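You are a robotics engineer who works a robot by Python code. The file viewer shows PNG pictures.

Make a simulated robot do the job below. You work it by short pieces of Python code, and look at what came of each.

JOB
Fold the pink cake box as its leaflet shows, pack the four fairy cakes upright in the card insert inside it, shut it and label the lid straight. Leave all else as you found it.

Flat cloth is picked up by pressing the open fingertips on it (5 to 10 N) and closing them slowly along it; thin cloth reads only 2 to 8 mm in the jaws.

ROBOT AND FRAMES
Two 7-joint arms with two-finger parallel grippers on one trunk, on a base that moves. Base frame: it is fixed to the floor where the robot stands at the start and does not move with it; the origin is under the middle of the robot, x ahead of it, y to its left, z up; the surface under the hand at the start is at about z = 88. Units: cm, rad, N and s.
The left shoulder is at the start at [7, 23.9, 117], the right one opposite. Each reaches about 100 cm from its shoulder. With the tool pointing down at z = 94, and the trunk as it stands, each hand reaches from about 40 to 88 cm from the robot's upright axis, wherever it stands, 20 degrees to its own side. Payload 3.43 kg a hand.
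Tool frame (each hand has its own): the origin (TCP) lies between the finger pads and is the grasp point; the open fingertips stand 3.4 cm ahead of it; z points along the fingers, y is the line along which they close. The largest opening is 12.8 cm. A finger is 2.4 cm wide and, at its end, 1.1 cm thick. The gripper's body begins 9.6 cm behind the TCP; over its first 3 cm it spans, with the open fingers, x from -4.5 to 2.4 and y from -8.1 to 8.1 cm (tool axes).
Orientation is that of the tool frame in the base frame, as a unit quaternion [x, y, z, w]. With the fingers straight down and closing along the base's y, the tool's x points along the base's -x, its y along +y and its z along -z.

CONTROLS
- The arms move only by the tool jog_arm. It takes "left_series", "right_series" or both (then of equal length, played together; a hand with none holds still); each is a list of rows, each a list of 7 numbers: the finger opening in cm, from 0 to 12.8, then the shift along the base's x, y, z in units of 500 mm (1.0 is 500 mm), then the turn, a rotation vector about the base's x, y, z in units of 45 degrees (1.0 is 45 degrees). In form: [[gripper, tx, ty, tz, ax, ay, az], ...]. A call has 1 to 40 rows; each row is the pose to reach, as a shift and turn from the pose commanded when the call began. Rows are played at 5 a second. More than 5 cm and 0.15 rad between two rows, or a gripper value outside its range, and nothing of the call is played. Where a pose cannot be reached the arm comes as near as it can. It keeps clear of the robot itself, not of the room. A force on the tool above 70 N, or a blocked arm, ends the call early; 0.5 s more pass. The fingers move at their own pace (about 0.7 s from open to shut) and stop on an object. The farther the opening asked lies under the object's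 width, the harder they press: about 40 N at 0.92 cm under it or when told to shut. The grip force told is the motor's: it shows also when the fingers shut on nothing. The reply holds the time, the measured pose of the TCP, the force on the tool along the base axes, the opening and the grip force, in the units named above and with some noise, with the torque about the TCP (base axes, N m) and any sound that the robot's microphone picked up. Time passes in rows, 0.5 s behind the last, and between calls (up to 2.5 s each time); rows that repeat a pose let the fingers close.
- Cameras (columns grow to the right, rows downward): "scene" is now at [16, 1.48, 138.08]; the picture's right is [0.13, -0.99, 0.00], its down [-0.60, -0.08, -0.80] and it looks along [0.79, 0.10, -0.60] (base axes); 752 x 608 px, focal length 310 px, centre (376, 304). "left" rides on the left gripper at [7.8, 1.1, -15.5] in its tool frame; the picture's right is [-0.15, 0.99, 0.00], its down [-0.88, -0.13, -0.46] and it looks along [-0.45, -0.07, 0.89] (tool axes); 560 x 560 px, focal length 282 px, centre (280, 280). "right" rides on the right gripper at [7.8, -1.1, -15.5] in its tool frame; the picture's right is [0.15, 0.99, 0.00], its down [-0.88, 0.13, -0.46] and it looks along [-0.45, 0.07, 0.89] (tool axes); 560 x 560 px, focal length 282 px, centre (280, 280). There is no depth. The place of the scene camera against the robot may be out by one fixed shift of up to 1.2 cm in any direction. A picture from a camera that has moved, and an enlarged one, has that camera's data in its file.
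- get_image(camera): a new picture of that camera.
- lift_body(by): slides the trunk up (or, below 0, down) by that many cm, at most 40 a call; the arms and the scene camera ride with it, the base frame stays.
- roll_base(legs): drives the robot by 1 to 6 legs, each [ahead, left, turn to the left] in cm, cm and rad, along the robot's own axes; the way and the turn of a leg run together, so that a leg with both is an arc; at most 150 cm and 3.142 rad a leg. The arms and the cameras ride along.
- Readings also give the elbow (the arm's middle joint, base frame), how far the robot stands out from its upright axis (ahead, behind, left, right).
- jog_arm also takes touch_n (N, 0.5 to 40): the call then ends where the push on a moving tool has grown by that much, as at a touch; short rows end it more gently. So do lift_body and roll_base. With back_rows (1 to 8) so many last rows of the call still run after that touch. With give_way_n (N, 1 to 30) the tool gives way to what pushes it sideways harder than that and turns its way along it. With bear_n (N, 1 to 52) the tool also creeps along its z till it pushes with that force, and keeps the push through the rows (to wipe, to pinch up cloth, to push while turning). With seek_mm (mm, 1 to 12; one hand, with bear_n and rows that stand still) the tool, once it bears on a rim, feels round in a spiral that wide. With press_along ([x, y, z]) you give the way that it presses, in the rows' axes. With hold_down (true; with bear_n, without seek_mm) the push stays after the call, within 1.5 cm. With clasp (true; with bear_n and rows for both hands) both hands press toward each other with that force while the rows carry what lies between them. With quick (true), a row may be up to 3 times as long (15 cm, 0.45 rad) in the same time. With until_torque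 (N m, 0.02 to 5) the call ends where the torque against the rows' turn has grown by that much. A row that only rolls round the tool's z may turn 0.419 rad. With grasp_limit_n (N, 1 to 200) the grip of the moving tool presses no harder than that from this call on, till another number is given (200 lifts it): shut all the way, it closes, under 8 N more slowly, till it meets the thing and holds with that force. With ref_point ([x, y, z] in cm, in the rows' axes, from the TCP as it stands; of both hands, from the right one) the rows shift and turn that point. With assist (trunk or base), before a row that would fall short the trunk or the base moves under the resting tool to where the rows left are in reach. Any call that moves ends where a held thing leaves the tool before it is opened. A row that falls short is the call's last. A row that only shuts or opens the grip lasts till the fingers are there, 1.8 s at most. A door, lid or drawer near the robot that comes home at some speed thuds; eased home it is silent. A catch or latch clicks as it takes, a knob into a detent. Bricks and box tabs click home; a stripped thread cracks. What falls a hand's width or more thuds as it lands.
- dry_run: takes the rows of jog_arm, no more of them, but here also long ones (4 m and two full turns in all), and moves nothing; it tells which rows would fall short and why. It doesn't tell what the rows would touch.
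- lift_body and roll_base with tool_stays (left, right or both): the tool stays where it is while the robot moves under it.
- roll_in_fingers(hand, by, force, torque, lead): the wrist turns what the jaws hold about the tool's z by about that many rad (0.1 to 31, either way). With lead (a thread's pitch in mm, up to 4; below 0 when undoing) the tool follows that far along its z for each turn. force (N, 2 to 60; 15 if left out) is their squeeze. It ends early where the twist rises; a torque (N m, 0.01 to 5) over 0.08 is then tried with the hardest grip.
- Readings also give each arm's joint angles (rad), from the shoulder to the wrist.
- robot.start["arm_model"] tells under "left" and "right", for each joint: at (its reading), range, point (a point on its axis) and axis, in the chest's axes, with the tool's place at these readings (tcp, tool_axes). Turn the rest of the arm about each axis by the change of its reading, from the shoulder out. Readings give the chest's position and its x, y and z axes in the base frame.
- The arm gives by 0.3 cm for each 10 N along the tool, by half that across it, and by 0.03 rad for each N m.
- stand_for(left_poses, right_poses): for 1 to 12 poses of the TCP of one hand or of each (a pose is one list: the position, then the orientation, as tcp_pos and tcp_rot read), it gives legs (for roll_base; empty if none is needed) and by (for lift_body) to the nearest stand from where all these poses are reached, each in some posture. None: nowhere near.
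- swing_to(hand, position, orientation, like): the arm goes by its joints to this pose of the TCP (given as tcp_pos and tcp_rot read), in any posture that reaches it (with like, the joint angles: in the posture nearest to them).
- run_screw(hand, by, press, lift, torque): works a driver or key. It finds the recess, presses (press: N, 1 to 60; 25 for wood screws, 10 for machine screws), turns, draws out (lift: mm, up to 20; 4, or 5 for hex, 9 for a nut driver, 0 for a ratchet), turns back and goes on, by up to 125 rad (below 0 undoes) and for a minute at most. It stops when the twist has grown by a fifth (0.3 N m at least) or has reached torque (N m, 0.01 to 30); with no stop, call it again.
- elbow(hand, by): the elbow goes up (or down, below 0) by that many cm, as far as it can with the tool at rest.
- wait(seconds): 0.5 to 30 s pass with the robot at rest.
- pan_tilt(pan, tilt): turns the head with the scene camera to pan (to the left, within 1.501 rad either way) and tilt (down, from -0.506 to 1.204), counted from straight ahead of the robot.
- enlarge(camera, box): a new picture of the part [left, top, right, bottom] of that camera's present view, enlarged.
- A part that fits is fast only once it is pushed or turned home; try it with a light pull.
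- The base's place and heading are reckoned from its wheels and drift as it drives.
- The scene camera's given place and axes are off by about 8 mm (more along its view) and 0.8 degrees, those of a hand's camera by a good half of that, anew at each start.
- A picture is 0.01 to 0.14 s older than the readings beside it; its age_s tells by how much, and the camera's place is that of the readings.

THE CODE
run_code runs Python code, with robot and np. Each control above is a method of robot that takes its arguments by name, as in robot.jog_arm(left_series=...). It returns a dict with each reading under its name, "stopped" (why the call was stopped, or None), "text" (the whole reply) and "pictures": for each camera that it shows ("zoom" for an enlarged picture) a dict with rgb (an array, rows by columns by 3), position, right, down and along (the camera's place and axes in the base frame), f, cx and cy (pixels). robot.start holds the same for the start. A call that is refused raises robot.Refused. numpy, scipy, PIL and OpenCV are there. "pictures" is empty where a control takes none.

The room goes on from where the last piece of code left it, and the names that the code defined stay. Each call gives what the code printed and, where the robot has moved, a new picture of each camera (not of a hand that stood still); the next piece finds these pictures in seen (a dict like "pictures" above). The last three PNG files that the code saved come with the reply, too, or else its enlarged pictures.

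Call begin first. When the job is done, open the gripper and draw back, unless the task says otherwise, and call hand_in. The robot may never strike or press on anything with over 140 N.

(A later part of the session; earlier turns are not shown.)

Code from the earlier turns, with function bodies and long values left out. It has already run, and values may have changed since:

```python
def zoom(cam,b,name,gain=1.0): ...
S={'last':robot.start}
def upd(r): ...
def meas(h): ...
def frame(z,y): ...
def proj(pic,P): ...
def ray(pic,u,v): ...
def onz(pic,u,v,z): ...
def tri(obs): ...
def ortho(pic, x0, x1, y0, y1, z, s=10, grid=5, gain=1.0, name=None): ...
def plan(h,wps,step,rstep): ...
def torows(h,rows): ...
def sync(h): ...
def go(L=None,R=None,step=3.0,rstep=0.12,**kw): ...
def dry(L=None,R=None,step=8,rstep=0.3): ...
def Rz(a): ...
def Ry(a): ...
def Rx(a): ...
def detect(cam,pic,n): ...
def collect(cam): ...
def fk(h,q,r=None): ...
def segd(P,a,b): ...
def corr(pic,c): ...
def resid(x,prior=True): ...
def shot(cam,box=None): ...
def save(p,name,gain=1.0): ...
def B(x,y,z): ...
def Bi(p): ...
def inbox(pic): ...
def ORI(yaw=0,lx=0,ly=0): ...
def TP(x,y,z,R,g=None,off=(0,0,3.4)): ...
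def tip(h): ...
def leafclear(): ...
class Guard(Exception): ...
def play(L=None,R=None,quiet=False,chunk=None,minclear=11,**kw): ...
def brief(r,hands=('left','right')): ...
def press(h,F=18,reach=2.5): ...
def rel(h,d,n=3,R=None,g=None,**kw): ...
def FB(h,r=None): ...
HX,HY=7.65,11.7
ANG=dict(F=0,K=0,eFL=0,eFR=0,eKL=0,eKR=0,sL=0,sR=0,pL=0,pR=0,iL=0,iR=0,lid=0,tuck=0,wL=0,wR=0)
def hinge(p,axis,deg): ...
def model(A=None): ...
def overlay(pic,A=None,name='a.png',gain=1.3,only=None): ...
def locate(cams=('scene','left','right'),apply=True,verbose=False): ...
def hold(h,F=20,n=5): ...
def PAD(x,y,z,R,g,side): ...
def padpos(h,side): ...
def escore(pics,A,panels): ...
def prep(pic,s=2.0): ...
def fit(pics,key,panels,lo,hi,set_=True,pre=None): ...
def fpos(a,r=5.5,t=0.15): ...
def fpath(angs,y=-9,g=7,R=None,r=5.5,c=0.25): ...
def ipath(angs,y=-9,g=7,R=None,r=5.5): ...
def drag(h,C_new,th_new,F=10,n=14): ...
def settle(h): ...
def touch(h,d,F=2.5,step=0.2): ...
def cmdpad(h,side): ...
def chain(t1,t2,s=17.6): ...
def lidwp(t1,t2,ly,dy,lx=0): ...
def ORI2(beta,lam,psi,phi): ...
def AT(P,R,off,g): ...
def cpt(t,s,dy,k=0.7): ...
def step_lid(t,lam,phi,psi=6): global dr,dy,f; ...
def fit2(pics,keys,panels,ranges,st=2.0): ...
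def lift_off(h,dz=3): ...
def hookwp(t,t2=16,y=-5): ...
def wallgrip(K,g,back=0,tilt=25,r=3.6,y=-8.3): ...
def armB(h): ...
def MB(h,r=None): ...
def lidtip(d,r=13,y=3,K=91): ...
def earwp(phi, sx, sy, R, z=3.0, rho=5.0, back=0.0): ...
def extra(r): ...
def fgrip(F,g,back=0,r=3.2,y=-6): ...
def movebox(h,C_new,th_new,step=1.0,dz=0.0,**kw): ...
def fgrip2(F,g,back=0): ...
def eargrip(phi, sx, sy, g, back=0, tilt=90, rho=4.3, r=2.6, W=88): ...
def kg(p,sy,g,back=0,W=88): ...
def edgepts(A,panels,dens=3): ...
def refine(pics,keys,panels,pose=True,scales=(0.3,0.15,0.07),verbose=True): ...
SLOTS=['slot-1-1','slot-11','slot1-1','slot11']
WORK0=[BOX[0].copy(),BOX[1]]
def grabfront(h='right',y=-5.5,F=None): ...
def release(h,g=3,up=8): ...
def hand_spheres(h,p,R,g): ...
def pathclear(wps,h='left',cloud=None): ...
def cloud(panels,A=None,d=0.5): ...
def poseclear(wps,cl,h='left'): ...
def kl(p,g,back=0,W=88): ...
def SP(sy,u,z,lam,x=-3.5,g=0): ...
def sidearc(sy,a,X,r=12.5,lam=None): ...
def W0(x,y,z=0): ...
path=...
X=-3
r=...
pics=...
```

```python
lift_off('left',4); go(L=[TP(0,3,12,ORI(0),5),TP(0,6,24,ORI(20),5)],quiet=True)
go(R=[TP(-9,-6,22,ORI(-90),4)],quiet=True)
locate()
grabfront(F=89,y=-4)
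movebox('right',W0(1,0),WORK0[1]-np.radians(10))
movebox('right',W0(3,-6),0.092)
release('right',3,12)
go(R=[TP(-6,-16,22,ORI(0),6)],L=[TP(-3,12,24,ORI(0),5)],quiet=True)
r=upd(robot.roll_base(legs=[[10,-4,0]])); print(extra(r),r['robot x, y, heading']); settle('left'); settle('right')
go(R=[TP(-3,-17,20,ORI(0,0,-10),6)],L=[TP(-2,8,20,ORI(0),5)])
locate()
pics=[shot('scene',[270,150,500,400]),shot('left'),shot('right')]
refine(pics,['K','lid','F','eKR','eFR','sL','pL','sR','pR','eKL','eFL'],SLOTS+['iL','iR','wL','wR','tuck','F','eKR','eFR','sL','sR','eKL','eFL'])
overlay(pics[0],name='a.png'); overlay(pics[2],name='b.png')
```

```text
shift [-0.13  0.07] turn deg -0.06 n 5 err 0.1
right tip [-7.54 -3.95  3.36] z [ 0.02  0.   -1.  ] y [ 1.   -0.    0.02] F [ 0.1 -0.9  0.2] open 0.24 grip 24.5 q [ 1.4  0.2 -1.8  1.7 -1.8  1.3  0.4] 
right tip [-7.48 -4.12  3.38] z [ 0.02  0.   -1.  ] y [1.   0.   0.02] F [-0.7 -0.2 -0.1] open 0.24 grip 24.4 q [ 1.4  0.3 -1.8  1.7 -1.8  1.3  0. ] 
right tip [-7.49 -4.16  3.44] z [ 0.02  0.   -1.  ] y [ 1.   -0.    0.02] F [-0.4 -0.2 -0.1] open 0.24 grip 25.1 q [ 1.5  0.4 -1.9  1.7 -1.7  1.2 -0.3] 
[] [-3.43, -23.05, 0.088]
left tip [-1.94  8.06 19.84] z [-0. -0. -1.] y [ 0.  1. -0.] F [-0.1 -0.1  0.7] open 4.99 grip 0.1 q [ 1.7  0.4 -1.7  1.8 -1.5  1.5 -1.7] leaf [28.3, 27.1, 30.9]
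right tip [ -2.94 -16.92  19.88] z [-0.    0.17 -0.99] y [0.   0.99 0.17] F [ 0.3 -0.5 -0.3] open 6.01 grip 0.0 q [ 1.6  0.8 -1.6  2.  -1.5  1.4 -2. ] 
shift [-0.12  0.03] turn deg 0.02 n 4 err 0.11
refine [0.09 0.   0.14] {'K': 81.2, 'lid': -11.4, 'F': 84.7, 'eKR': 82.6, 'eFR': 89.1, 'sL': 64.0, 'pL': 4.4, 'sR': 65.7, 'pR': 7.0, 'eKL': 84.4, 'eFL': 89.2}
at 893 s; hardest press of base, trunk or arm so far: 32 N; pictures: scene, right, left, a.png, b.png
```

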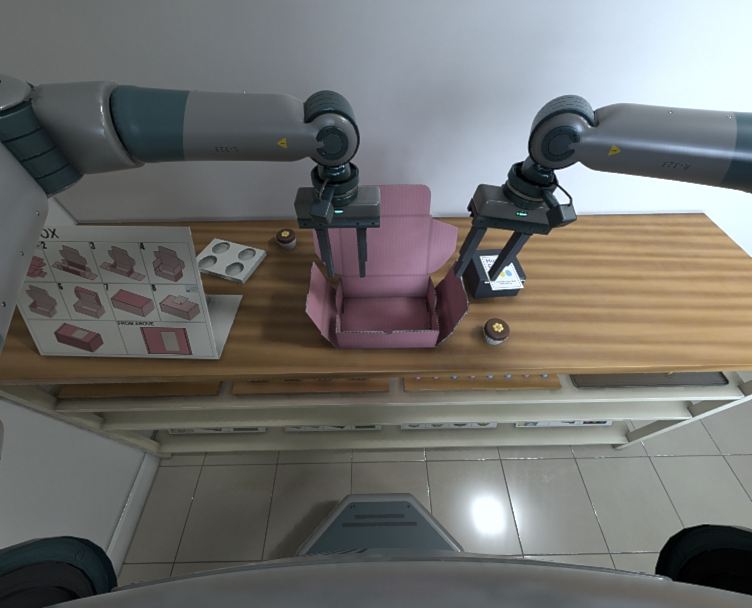

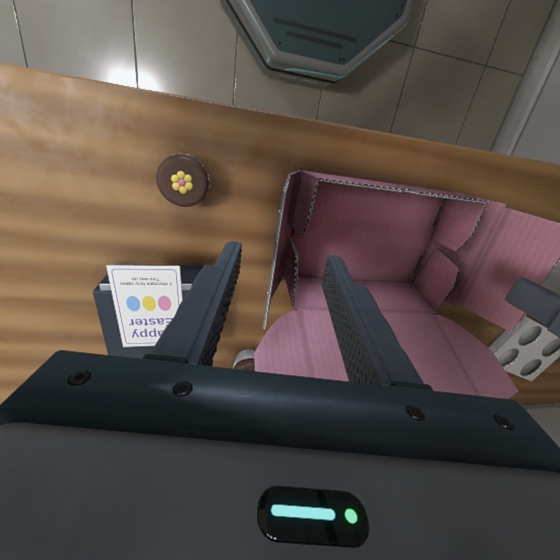

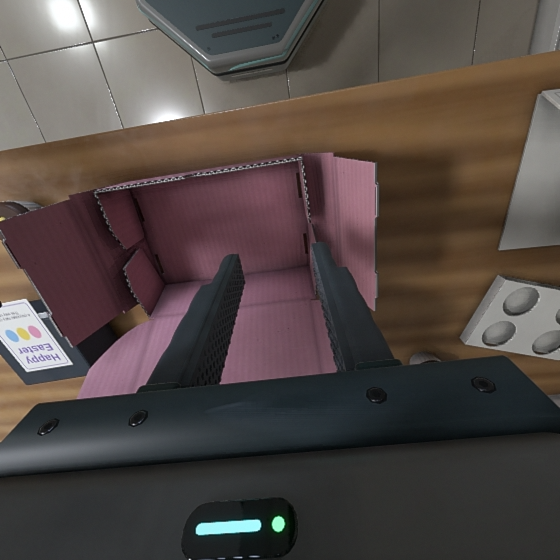

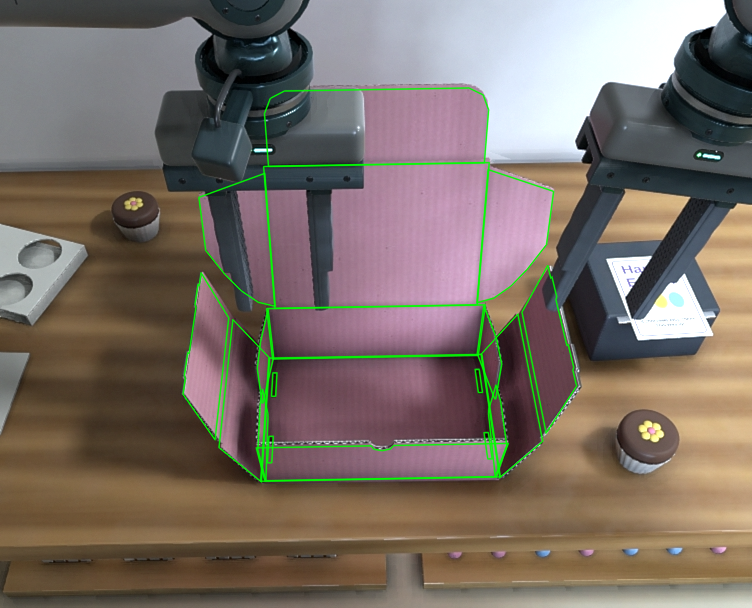

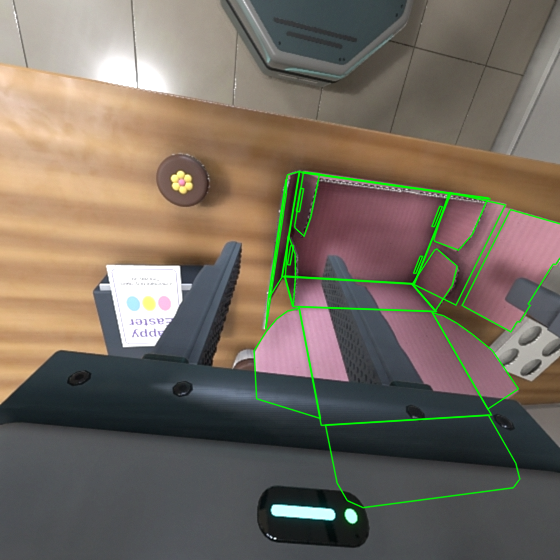

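```python
go(L=[TP(0,6.5,10,ORI(0),3),TP(0,6.5,1.3,ORI(0),3)],quiet=True); touch('left',[0,0,-2]); hold('left',25)
def rollpose(sy,psi,lam,r=5.2,margin=1.2,gmax=7.0,x=0.0,push=0.1,s=90):
    a=np.radians(psi); l=np.radians(lam); so=np.radians(90-s)
    top=np.array([-7.2*np.sin(so),0.12+7.2*np.cos(so)])
    I=top+0.8*np.array([np.sin((a-so)/2),np.cos((a-so)/2)])
    e=np.array([np.sin(a),np.cos(a)]); n=np.array([-np.cos(a),np.sin(a)])
    w=np.array([np.cos(l),np.sin(l)]); ax=np.array([-np.sin(l),np.cos(l)])   # across the finger (inward), up the finger
    sup=max(0.55*w@n, -((0.25*w+0.3*ax)@n)+0.3)
    c=I+r*e+n*(0.125+sup-push)
    pad=c-0.55*w
    g=float(np.clip((pad[0]+0.125+margin)/np.cos(l),0,gmax)) if psi>45 else gmax
    R=ORI(0,0,sy*lam)
    return (B(x,sy*(HY-pad[0]),pad[1])-R.apply([0,-sy*g/2,3.4]),R,g)
sy=-1
go(R=[TP(0,-24,18,ORI(0,0,-20),7),rollpose(sy,-25,20,s=60)]); print(settle('right'))
for ps in ([(-15,68),(-5,78),(5,86)],[(15,90),(28,90),(40,90)],[(52,90),(64,90)],[(76,90),(88,90)]):
    r=go(R=[rollpose(sy,p,np.interp(p,[0,80],[20,12]),s=s,margin=1.5) for p,s in ps],step=0.8,touch_n=12)
    if r['stopped']: break
save(shot('scene',[330,230,480,370]),'a.png',1.4); save(shot('right'),'b.png',1.5)
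```

```text
| stopped in row 8 (left hand): touch
[]
left tip [0.05 6.57 0.28] z [ 0.  0. -1.] y [0. 1. 0.] F [-3.9  4.9 26.1] open 2.98 grip 0.1 q [ 1.4  0.3 -1.8  1.6 -1.8  1.3 -1.8] leaf [19.3, 18.0, 32.1]
right tip [ -0.06 -21.97  10.23] z [-0.    0.34 -0.94] y [0.   0.94 0.34] F [ 0.1 -0.2 -0.3] open 6.99 grip 0.0 q [ 1.4  0.9 -1.7  1.8 -1.5  1.1 -2.3] 
[-0.07  0.27  0.1 ]
right tip [  0.09 -16.09  11.92] z [ 0.01  0.34 -0.94] y [0.   0.94 0.34] F [ 0.2 -0.3  0.3] open 6.98 grip 0.0 q [ 1.5  0.8 -1.6  1.9 -1.5  1.1 -2.2] 
right tip [  0.21 -12.27  10.99] z [ 0.    0.28 -0.96] y [-0.    0.96  0.28] F [ 0.3 -2.1 -0.4] open 6.97 grip 0.1 q [ 1.5  0.7 -1.7  1.8 -1.6  1.2 -2.1] 
right tip [  0.15 -10.27   9.46] z [ 0.    0.24 -0.97] y [-0.    0.97  0.24] F [-0.6  0.9  3. ] open 6.37 grip 0.8 q [ 1.4  0.7 -1.7  1.8 -1.6  1.2 -2. ] 
right tip [ 0.03 -9.99  7.33] z [ 0.01  0.22 -0.98] y [0.   0.98 0.22] F [-0.8  0.3  3.6] open 7.06 grip 0.2 q [ 1.4  0.7 -1.7  1.8 -1.7  1.2 -2. ]
at 911 s; hardest press of base, trunk or arm so far: 32 N; pictures: scene, right, left, a.png, b.png
```

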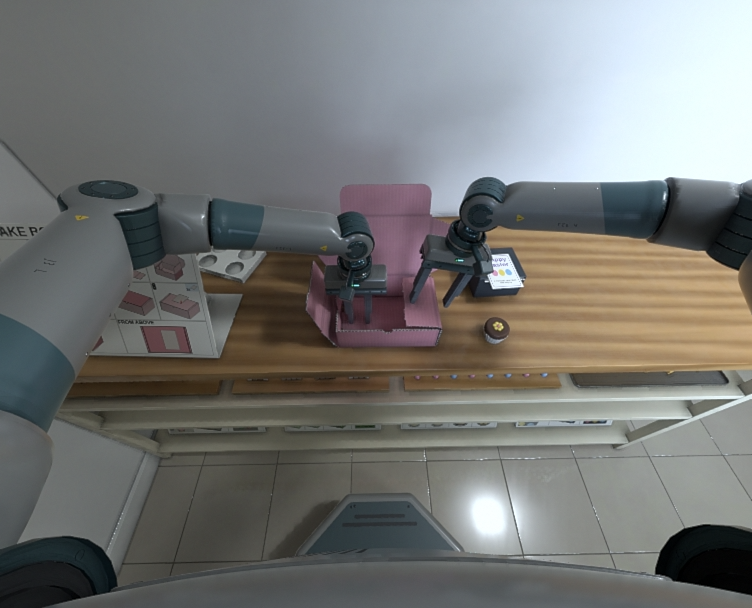

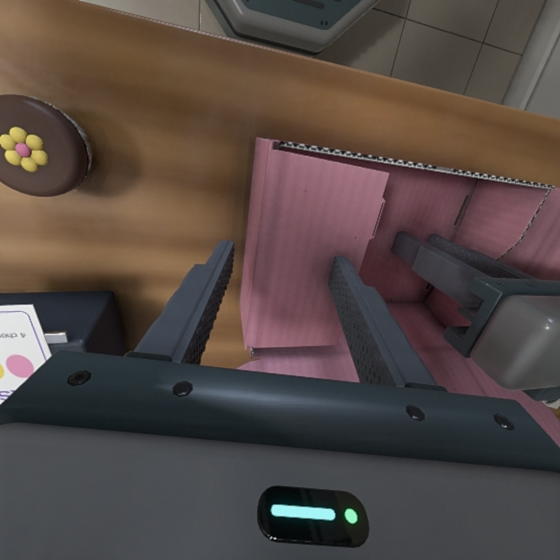

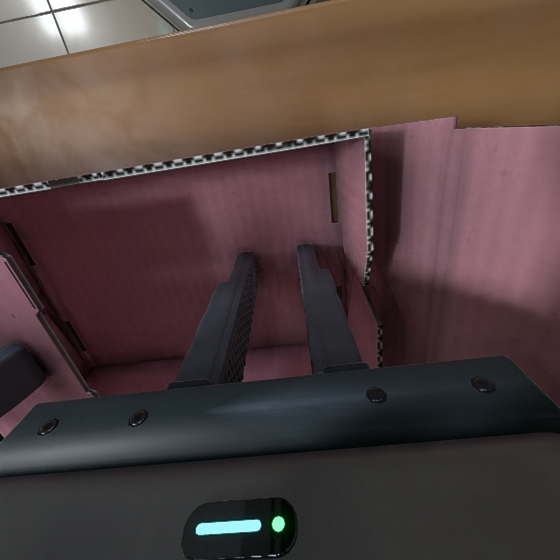

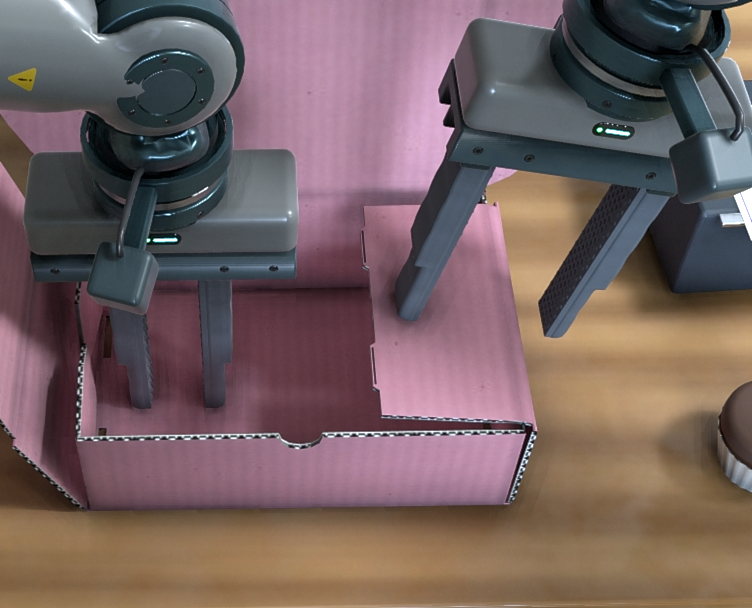

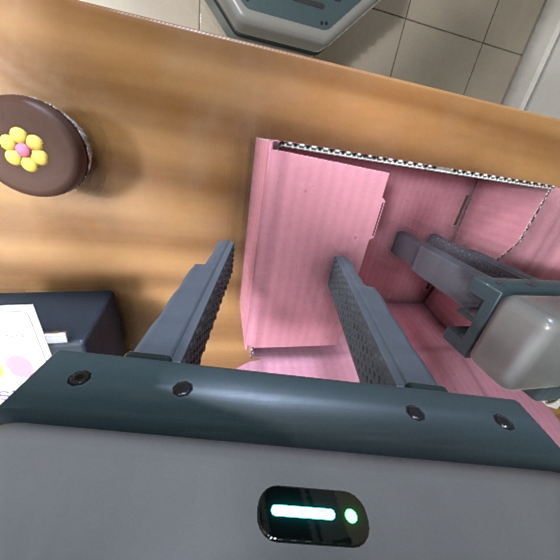

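```python
def lamf(p): return float(np.interp(p,[80,110,155],[12,12,0]))
for ps in ([92,96],[104,112],[120,128],[136,144]):
    r=go(R=[rollpose(sy,p,lamf(p),margin=0.15) for p in ps],step=0.6,touch_n=12,grasp_limit_n=20)
    if r['stopped']: break
save(shot('scene',[330,230,480,370]),'a.png',1.4); save(shot('right',[150,100,420,370]),'b.png',1.5); save(shot('left',[0,130,240,400]),'c.png',2)
```

```text
right tip [ 0.24 -9.22  6.85] z [ 0.01  0.22 -0.98] y [0.   0.98 0.22] F [-0.9  0.9  3.1] open 5.68 grip 0.5 q [ 1.4  0.6 -1.7  1.8 -1.7  1.2 -2. ] 
right tip [ 0.1  -9.31  5.32] z [ 0.01  0.2  -0.98] y [0.   0.98 0.2 ] F [-1.2 -0.2  1.6] open 5.51 grip 0.6 q [ 1.4  0.6 -1.7  1.8 -1.7  1.2 -2. ] 
  | stopped in row 2 (right hand): touch
right tip [ 0.18 -9.48  4.89] z [ 0.    0.16 -0.99] y [0.01 0.99 0.16] F [0.3 0.4 0.6] open 4.89 grip 1.5 q [ 1.4  0.6 -1.7  1.8 -1.7  1.2 -1.9]
at 915 s; hardest press of base, trunk or arm so far: 32 N; pictures: scene, right, a.png, b.png, c.png
```

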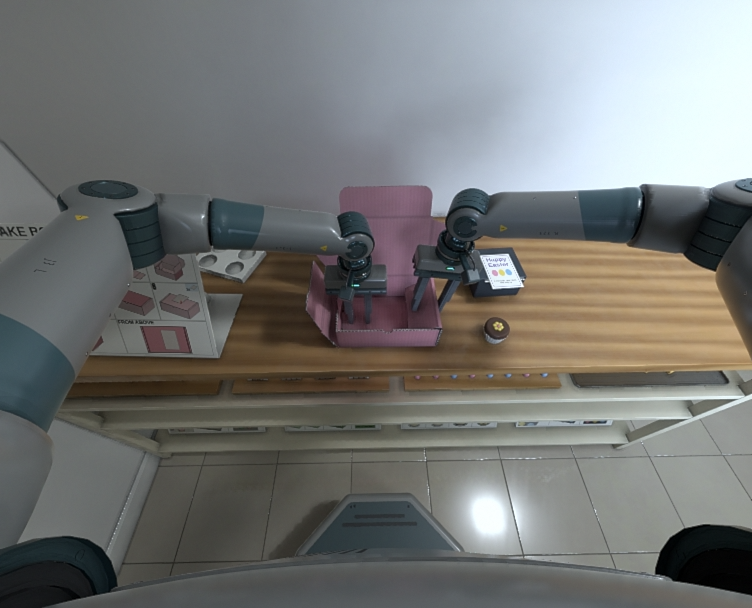

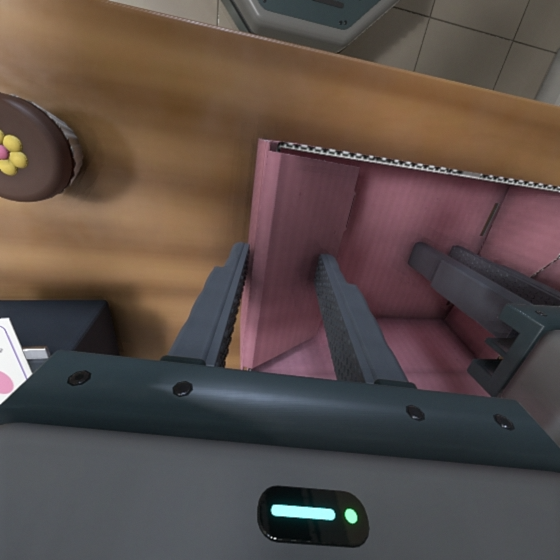

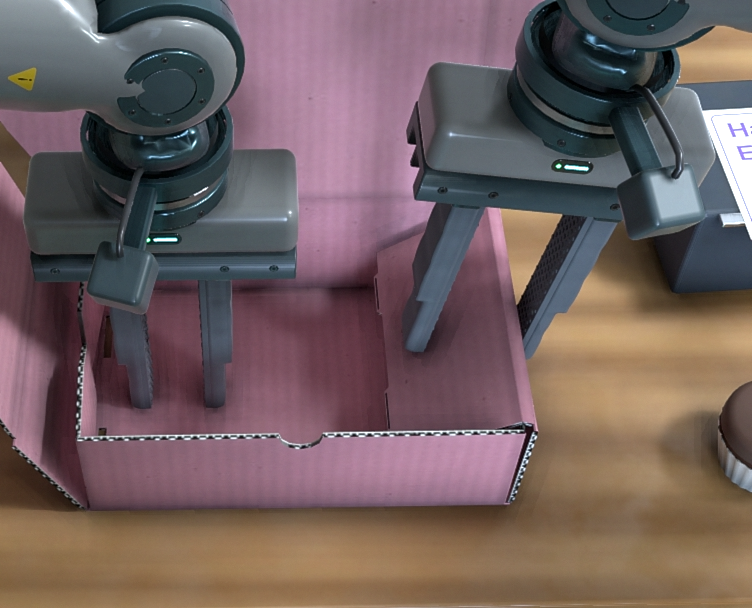

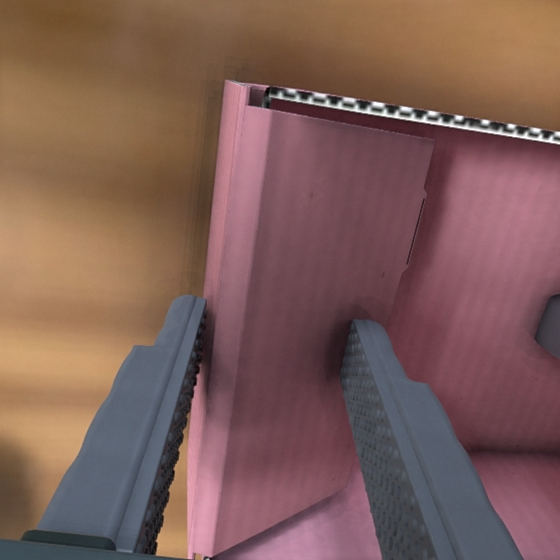

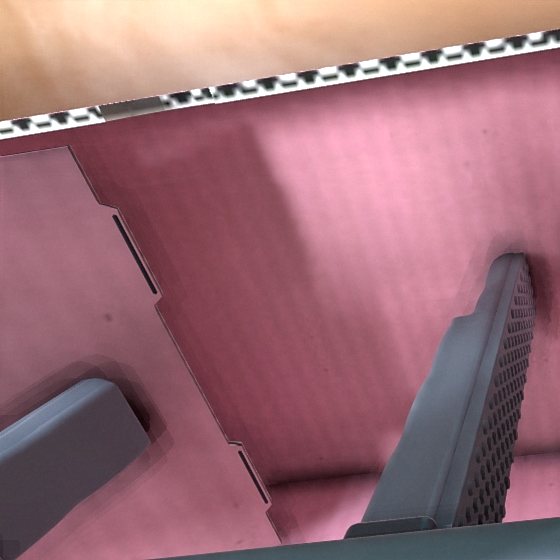

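```python
for ps in ([122,122],[128,134],[140,146],[152,158]):
    r=go(R=[rollpose(sy,p,lamf(p),margin=0.7) for p in ps],step=0.5,touch_n=14)
    if r['stopped']: break
save(shot('scene',[330,230,480,370]),'a.png',1.4); save(shot('right',[150,100,420,370]),'b.png',1.5); save(shot('left',[0,130,240,400]),'c.png',2)
```

```text
right tip [ 0.03 -9.62  4.99] z [ 0.01  0.16 -0.99] y [-0.01  0.99  0.16] F [0.9 2.1 0.7] open 5.72 grip 1.1 q [ 1.4  0.6 -1.7  1.8 -1.7  1.2 -2. ] 
right tip [ -0.   -10.06   4.17] z [-0.    0.11 -0.99] y [-0.    0.99  0.11] F [-0.6  0.9  2.5] open 5.11 grip 1.2 q [ 1.4  0.6 -1.8  1.8 -1.7  1.2 -1.9] 
right tip [  0.03 -10.25   3.41] z [-0.01  0.06 -1.  ] y [-0.01  1.    0.06] F [-0.6  0.9  2.5] open 4.4 grip 0.8 q [ 1.4  0.6 -1.8  1.8 -1.7  1.3 -1.9] 
right tip [  0.13 -10.67   2.95] z [-0.    0.01 -1.  ] y [-0.    1.    0.01] F [-1.   1.4  1.2] open 3.52 grip 1.0 q [ 1.4  0.5 -1.8  1.7 -1.8  1.3 -1.9]
at 919 s; hardest press of base, trunk or arm so far: 32 N; pictures: scene, right, a.png, b.png, c.png
```

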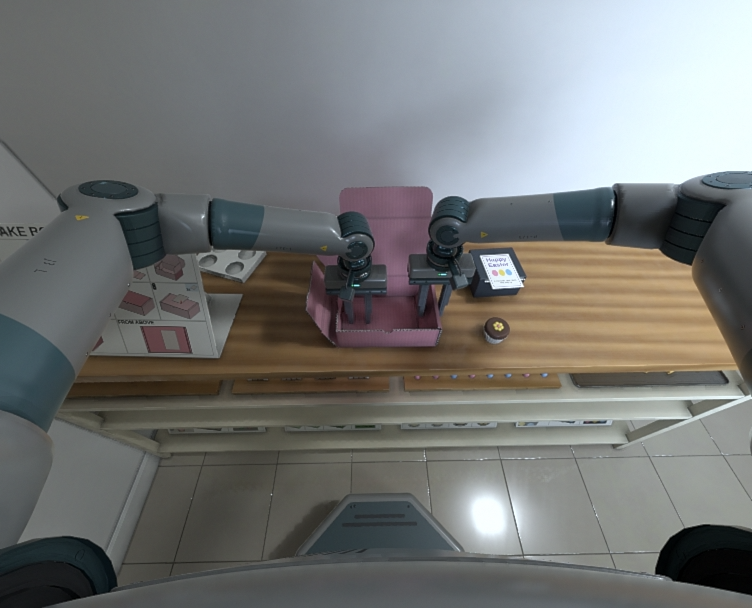

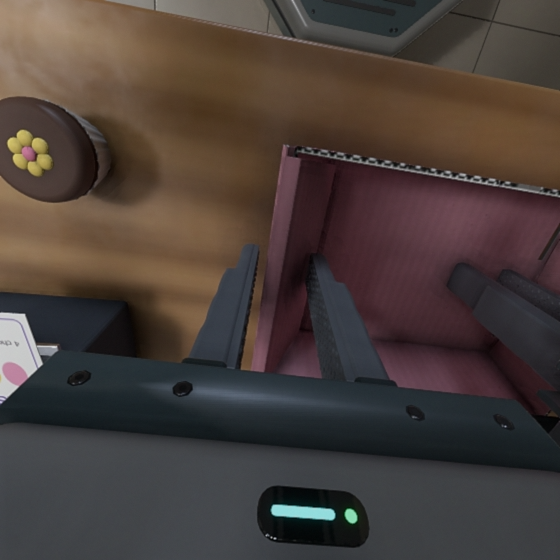

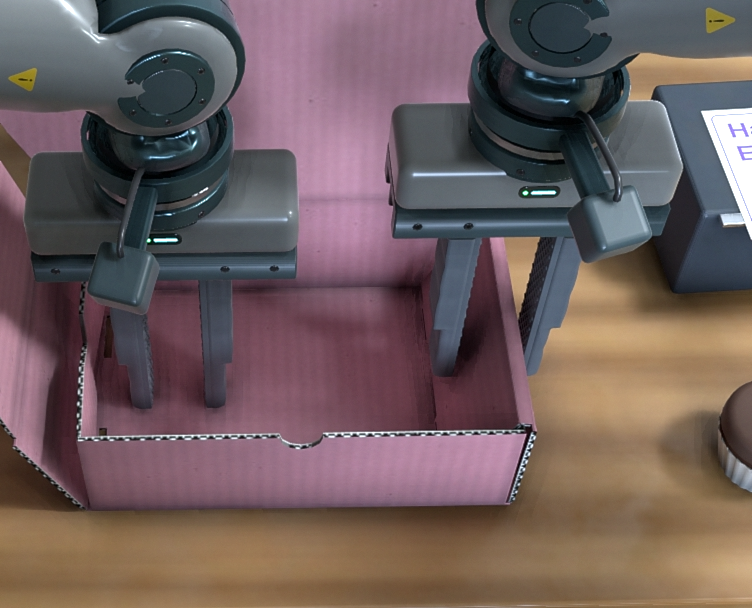

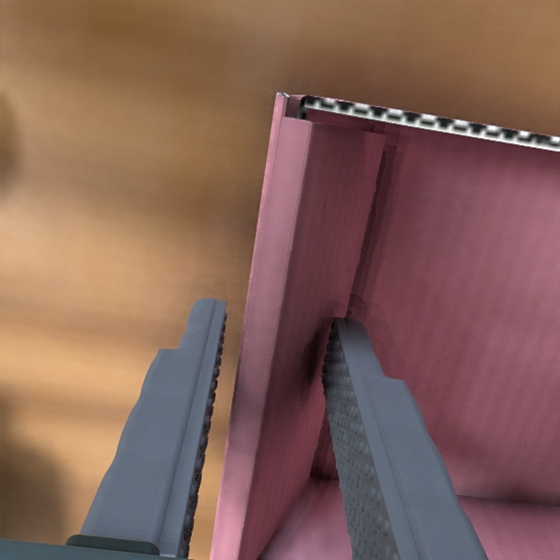

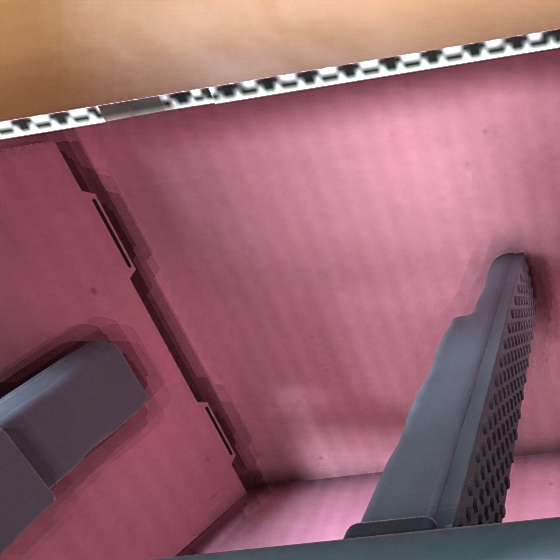

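```python
def squeeze(sy,g,z=2.3,x=0.0,u=0.4): return TP(x,sy*(HY-u),z,ORI(0),g)
for ps in ([163,167],):
    r=go(R=[rollpose(sy,p,0,margin=0.6) for p in ps],step=0.5,touch_n=14)
for g,u in ((2.0,0.6),(1.5,0.45),(1.1,0.4),(0.7,0.4)):
    r=go(R=[squeeze(sy,g,u=u)]*4,touch_n=16,grasp_limit_n=20)
    if r['stopped']: break
print(r['text'])
save(shot('scene',[330,230,480,370]),'a.png',1.4); save(shot('right',[150,100,420,370]),'b.png',1.5); save(shot('left',[0,130,240,400]),'c.png',2)
```

```text
right tip [ -0.11 -11.     2.59] z [-0.01  0.01 -1.  ] y [-0.    1.    0.01] F [-0.5  2.1  2.4] open 2.7 grip 1.2 q [ 1.4  0.5 -1.8  1.7 -1.8  1.3 -1.9] 
right tip [ -0.02 -10.88   2.42] z [-0.01  0.02 -1.  ] y [-0.01  1.    0.02] F [0.1 4.2 0.4] open 2.1 grip 3.1 q [ 1.4  0.5 -1.8  1.7 -1.8  1.3 -1.9] 
right tip [ -0.05 -10.99   2.38] z [-0.01  0.02 -1.  ] y [-0.    1.    0.02] F [0.7 3.  3.3] open 1.79 grip 12.0 q [ 1.4  0.5 -1.8  1.7 -1.8  1.3 -1.9] 
right tip [  0.03 -11.24   2.45] z [-0.    0.02 -1.  ] y [-0.    1.    0.02] F [2.4 1.4 3.3] open 1.51 grip 18.0 q [ 1.4  0.5 -1.8  1.7 -1.8  1.3 -1.9] 
right tip [ -0.07 -11.23   2.44] z [-0.01  0.02 -1.  ] y [-0.    1.    0.02] F [3.7 0.8 2.8] open 1.29 grip 16.3 q [ 1.4  0.5 -1.8  1.7 -1.8  1.3 -1.9] 
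time: 924.5
left_tcp_pos: [53.94, -13.54, 91.71]
left_tcp_rot: [-0.045, 0.999, 0.0, 0.002]
left_wrist_force: [-2.8, 2.0, 23.5]
left_mean force: [-3.24, 2.05, 23.95]
left_still pressing with: 25
left_moment: [0.02, 0.18, -0.02]
left_opening: 2.99
left_grasp_force: 0.4
left_joint angles: [1.388, 0.326, -1.838, 1.621, -1.777, 1.257, -1.791]
left_elbow: [40.79, 15.85, 126.66]
right_tcp_pos: [55.51, -31.27, 93.87]
right_tcp_rot: [-0.048, 0.999, 0.008, -0.003]
right_wrist_force: [3.6, 1.1, 2.8]
right_mean force: [2.47, 1.94, 3.22]
right_moment: [0.25, 0.01, -0.06]
right_opening: 1.29
right_grasp_force: 16.3
right_joint angles: [1.403, 0.543, -1.801, 1.744, -1.768, 1.269, -1.902]
right_elbow: [44.89, -62.08, 127.59]
right joints allow a turn about the tool's z of: [5.061, -1.047]
trunk travel left (down, up): [-82.9, 11.1]
robot x, y, heading: [-3.45, -23.04, 0.088]
stands out: [63.2, 29.9, 42.1, 51.0]
chest position: [-3.27, -23.06, 134.81]
chest axes: [[0.9957, 0.0922, -0.0023], [-0.0922, 0.9957, 0.0001], [0.0023, 0.0001, 1.0]]
head pan, tilt: [0.0, 0.918]
hardest press of base, trunk or arm so far: 32 N
stops so far: 1, the hardest at 85 N
at 925 s; hardest press of base, trunk or arm so far: 32 N; pictures: scene, right, a.png, b.png, c.png
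```

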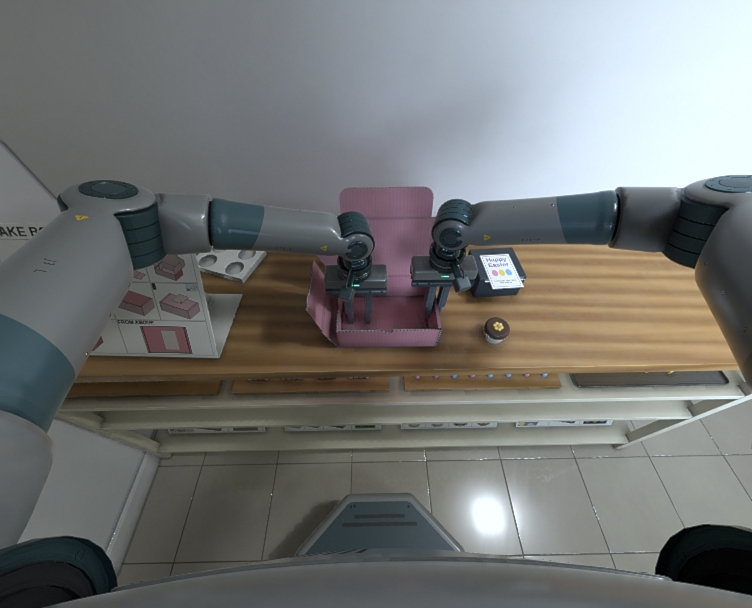

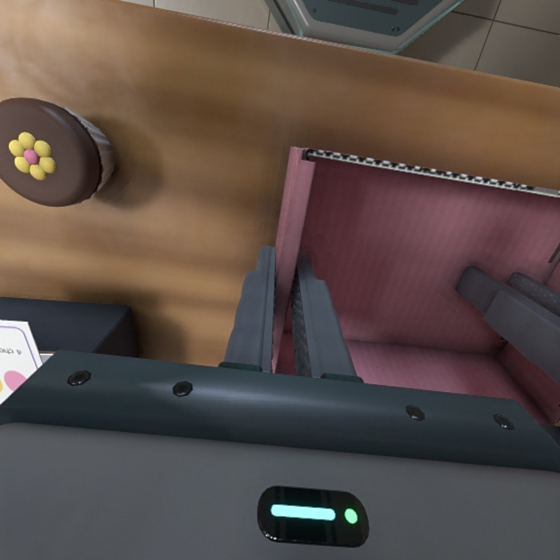

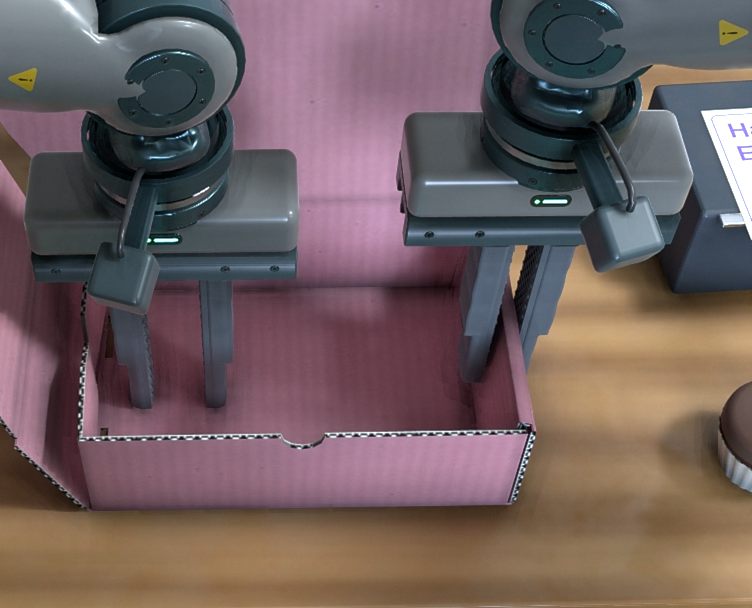

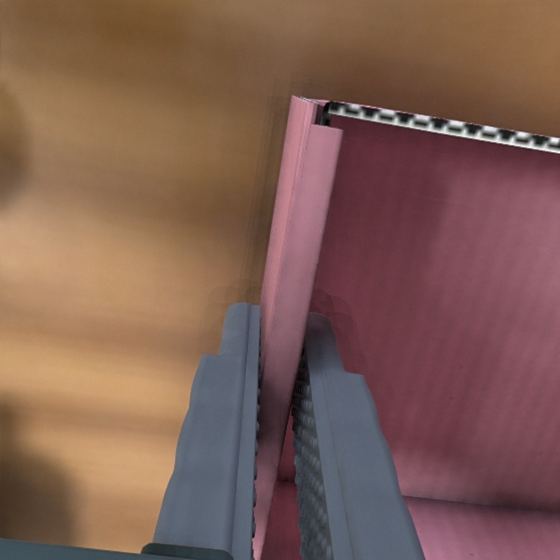

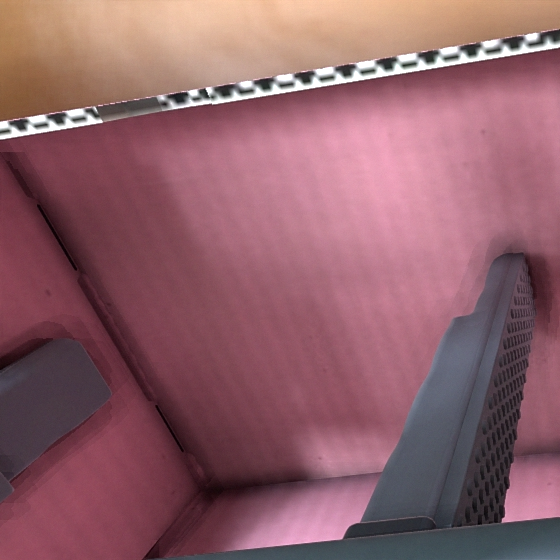

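```python
for g,lim in ((0.3,26),(0.0,34)):
    r=go(R=[squeeze(sy,g,u=0.4)]*5,grasp_limit_n=lim)
    if any('click' in l for l in extra(r)): break
save(shot('scene',[330,230,480,370]),'a.png',1.4); save(shot('right',[150,100,420,370]),'b.png',1.5); save(shot('left',[0,170,140,390]),'c.png',2)
```

```text
right tip [  0.04 -11.35   2.45] z [-0.  0. -1.] y [0. 1. 0.] F [ 1.9 -1.6  4.6] open 0.87 grip 21.8 q [ 1.4  0.5 -1.8  1.7 -1.8  1.3 -1.9] 
right tip [  0.04 -11.35   2.45] z [-0.  0. -1.] y [-0.  1.  0.] F [-0.1 -2.7  5.4] open 0.84 grip 40.1 q [ 1.4  0.5 -1.8  1.7 -1.8  1.3 -1.9]
at 927 s; hardest press of base, trunk or arm so far: 32 N; pictures: scene, right, a.png, b.png, c.png
```

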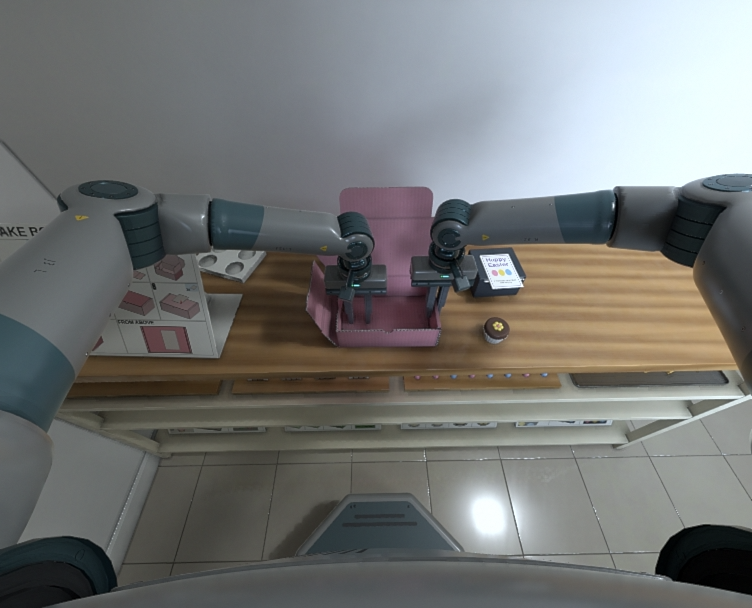

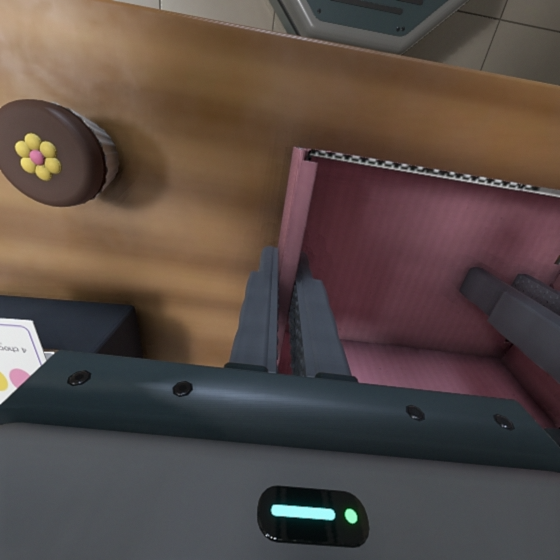

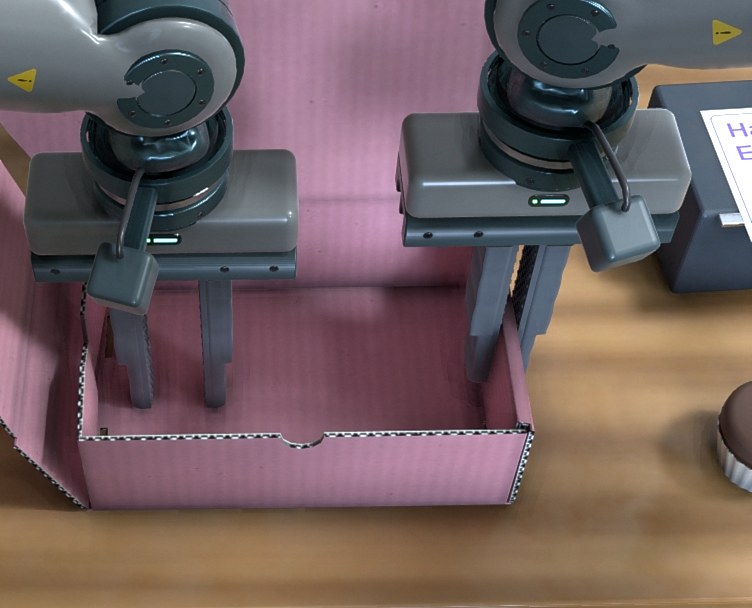

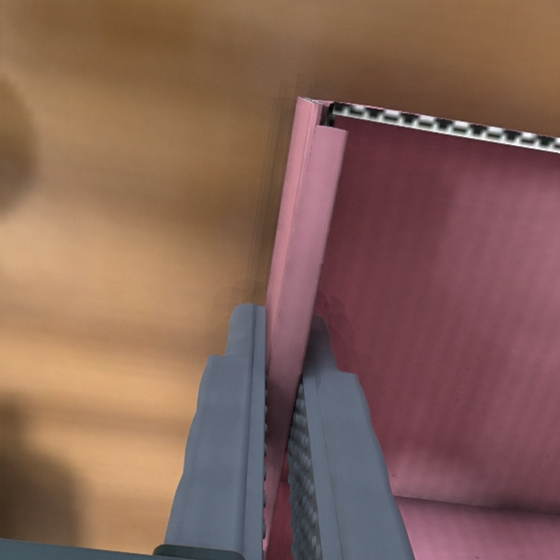

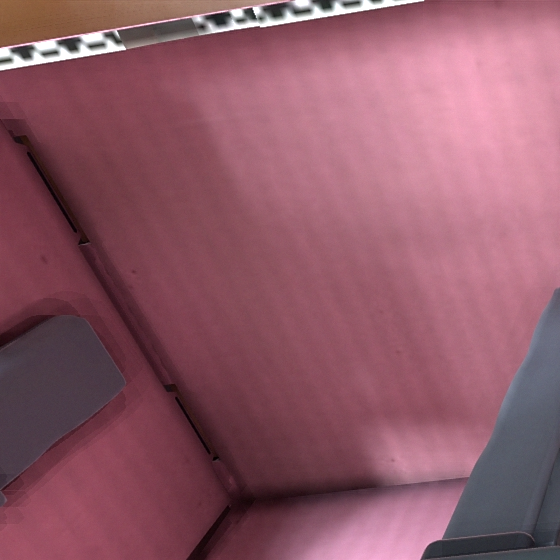

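```python
print(S['last']['text'][-400:])
for g in (1.3,2.0,3.0,4.0):
    r=go(R=[squeeze(sy,g,u=0.4+max(0,g-2.5)*0.4)]*3)
save(shot('scene',[330,230,480,370]),'a.png',1.4); save(shot('right',[150,100,420,370]),'b.png',1.5); save(shot('left',[0,170,140,390]),'c.png',2)
```

```text
tool's z of: [5.061, -1.047]
trunk travel left (down, up): [-82.9, 11.1]
robot x, y, heading: [-3.45, -23.04, 0.088]
stands out: [63.2, 29.9, 42.1, 50.8]
chest position: [-3.25, -23.18, 134.86]
chest axes: [[0.9957, 0.0921, -0.0019], [-0.0921, 0.9958, 0.0004], [0.0019, -0.0002, 1.0]]
head pan, tilt: [0.0, 0.918]
hardest press of base, trunk or arm so far: 32 N
stops so far: 1, the hardest at 85 N
right tip [  0.04 -11.39   2.42] z [-0.  0. -1.] y [0. 1. 0.] F [1.  0.1 0.4] open 1.36 grip 0.0 q [ 1.4  0.5 -1.8  1.7 -1.8  1.3 -1.9] 
right tip [  0.08 -11.38   2.44] z [-0.  0. -1.] y [0. 1. 0.] F [ 0.   0.4 -0.1] open 2.04 grip 0.1 q [ 1.4  0.5 -1.8  1.7 -1.8  1.3 -1.9] 
right tip [ -0.09 -11.14   2.18] z [-0.    0.01 -1.  ] y [-0.01  1.    0.01] F [-0.   0.6 -0.9] open 3.06 grip 0.1 q [ 1.4  0.5 -1.8  1.7 -1.8  1.3 -1.9] 
right tip [ -0.06 -10.72   2.24] z [-0.    0.01 -1.  ] y [-0.01  1.    0.01] F [-0.4  0.8  0. ] open 4.02 grip 0.0 q [ 1.4  0.5 -1.8  1.7 -1.8  1.3 -1.9]
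at 932 s; hardest press of base, trunk or arm so far: 32 N; pictures: scene, right, a.png, b.png, c.png
```

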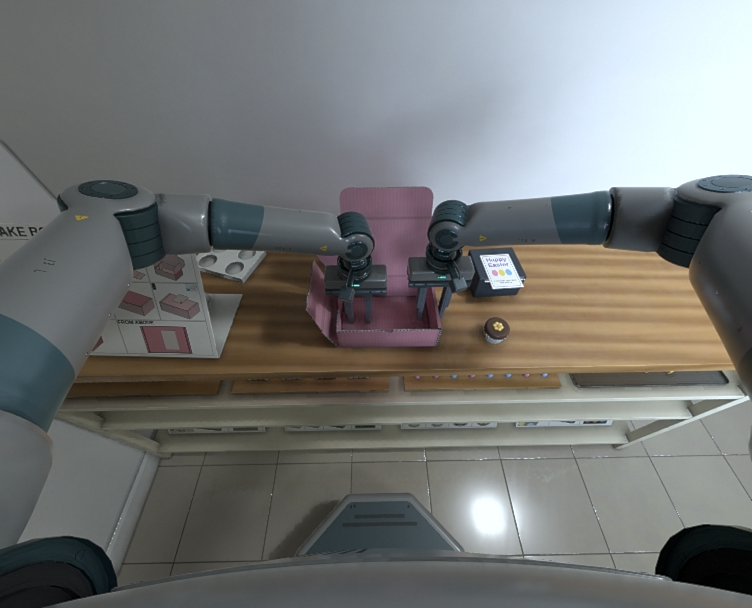

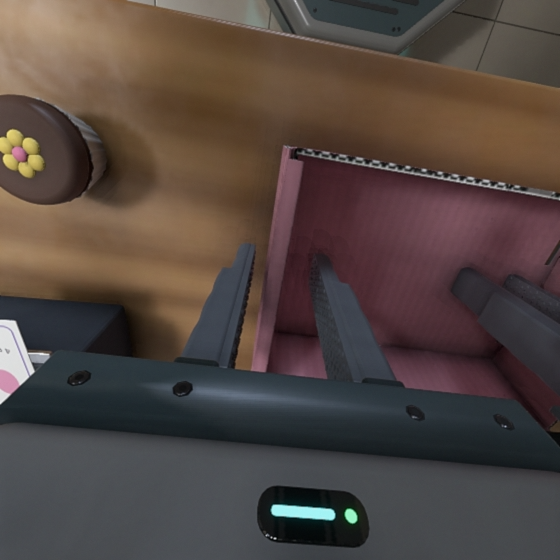

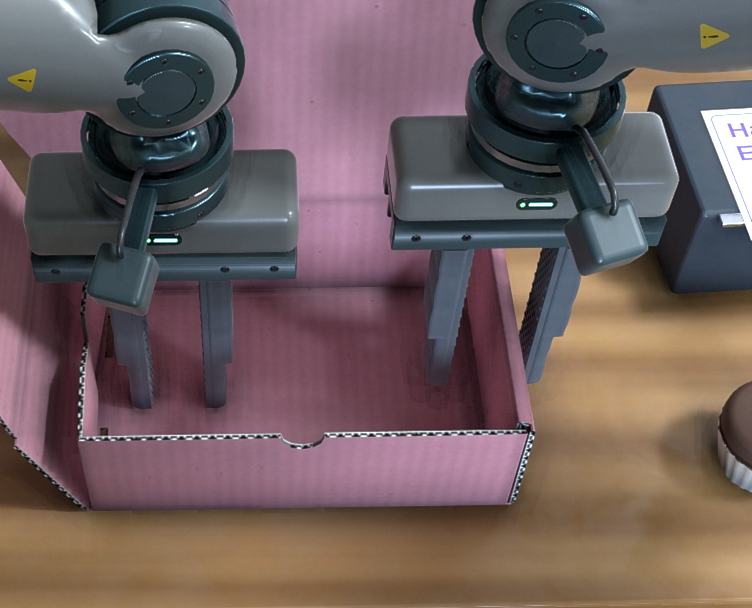

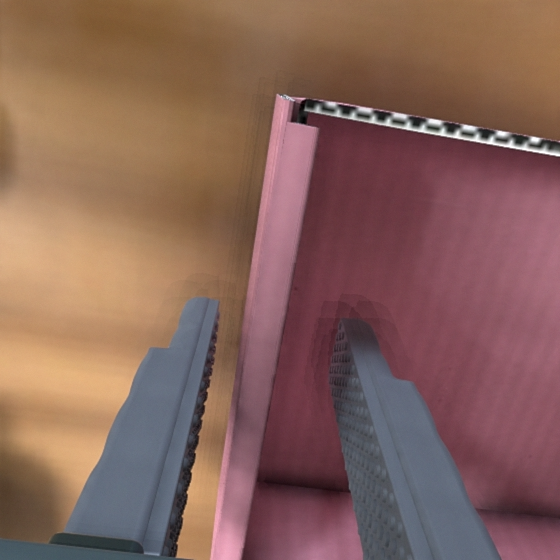

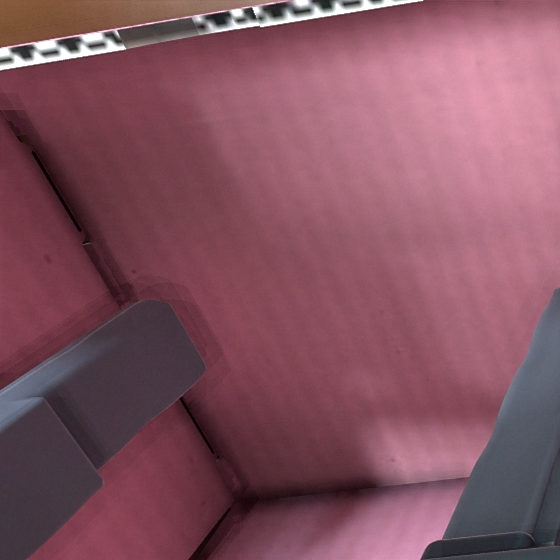

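```python
LOG=[]
def upd(r):
    if 'left_tcp_pos' in r: S['last']=r; LOG.append(r['text'])
    return r
KNOWN=('time:','trunk travel','robot x','stands out','chest','head pan','left joints allow','right joints allow','hardest press of base, trunk or arm so far: 32 N','stops so far: 1, the hardest at 85 N')+tuple(h+'_'+k for h in ('left','right') for k in ('tcp_pos','tcp_rot','wrist_force','mean force','still pressing','moment','opening','grasp_force','joint angles','elbow'))
def extra(r):
    return [l.replace('the force on the tool changed by as much as was asked; the commanded pose now lies on the row\'s line, as far along as the tool got','touch') for l in r['text'].split('\n') if l.strip() and not l.startswith(KNOWN)]
ANG.update(sR=90,pR=90,iR=90,eKR=90,eFR=90,K=89,F=90)
go(R=[TP(0,-10.7,11,ORI(0),3)],quiet=True)
lift_off('left',4); go(L=[TP(0,6,18,ORI(0),3),TP(0,14,20,ORI(0,0,10),7)],quiet=True)
go(R=[TP(0,-6,11,ORI(0),3),TP(0,-6,4,ORI(0),3)],quiet=True); settle('right')
pics=[shot('scene',[270,150,500,400]),shot('left'),shot('right')]
refine(pics,['K','lid','F','sL','pL','eKL','eFL'],SLOTS[1::2]+['iL','wL','wR','tuck','F','sL','sR','eKL','eFL'])
overlay(pics[0],name='a.png'); overlay(pics[1],name='b.png'); save(shot('left',[60,130,200,290]),'c.png',2.2)
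```

```text
refine [ 0.09 -0.18 -0.41] {'K': 86.5, 'lid': -13.7, 'F': 88.6, 'sL': 64.0, 'pL': 3.7, 'eKL': 84.7, 'eFL': 86.7}
at 942 s; hardest press of base, trunk or arm so far: 32 N; pictures: scene, right, left, a.png, b.png, c.png
```

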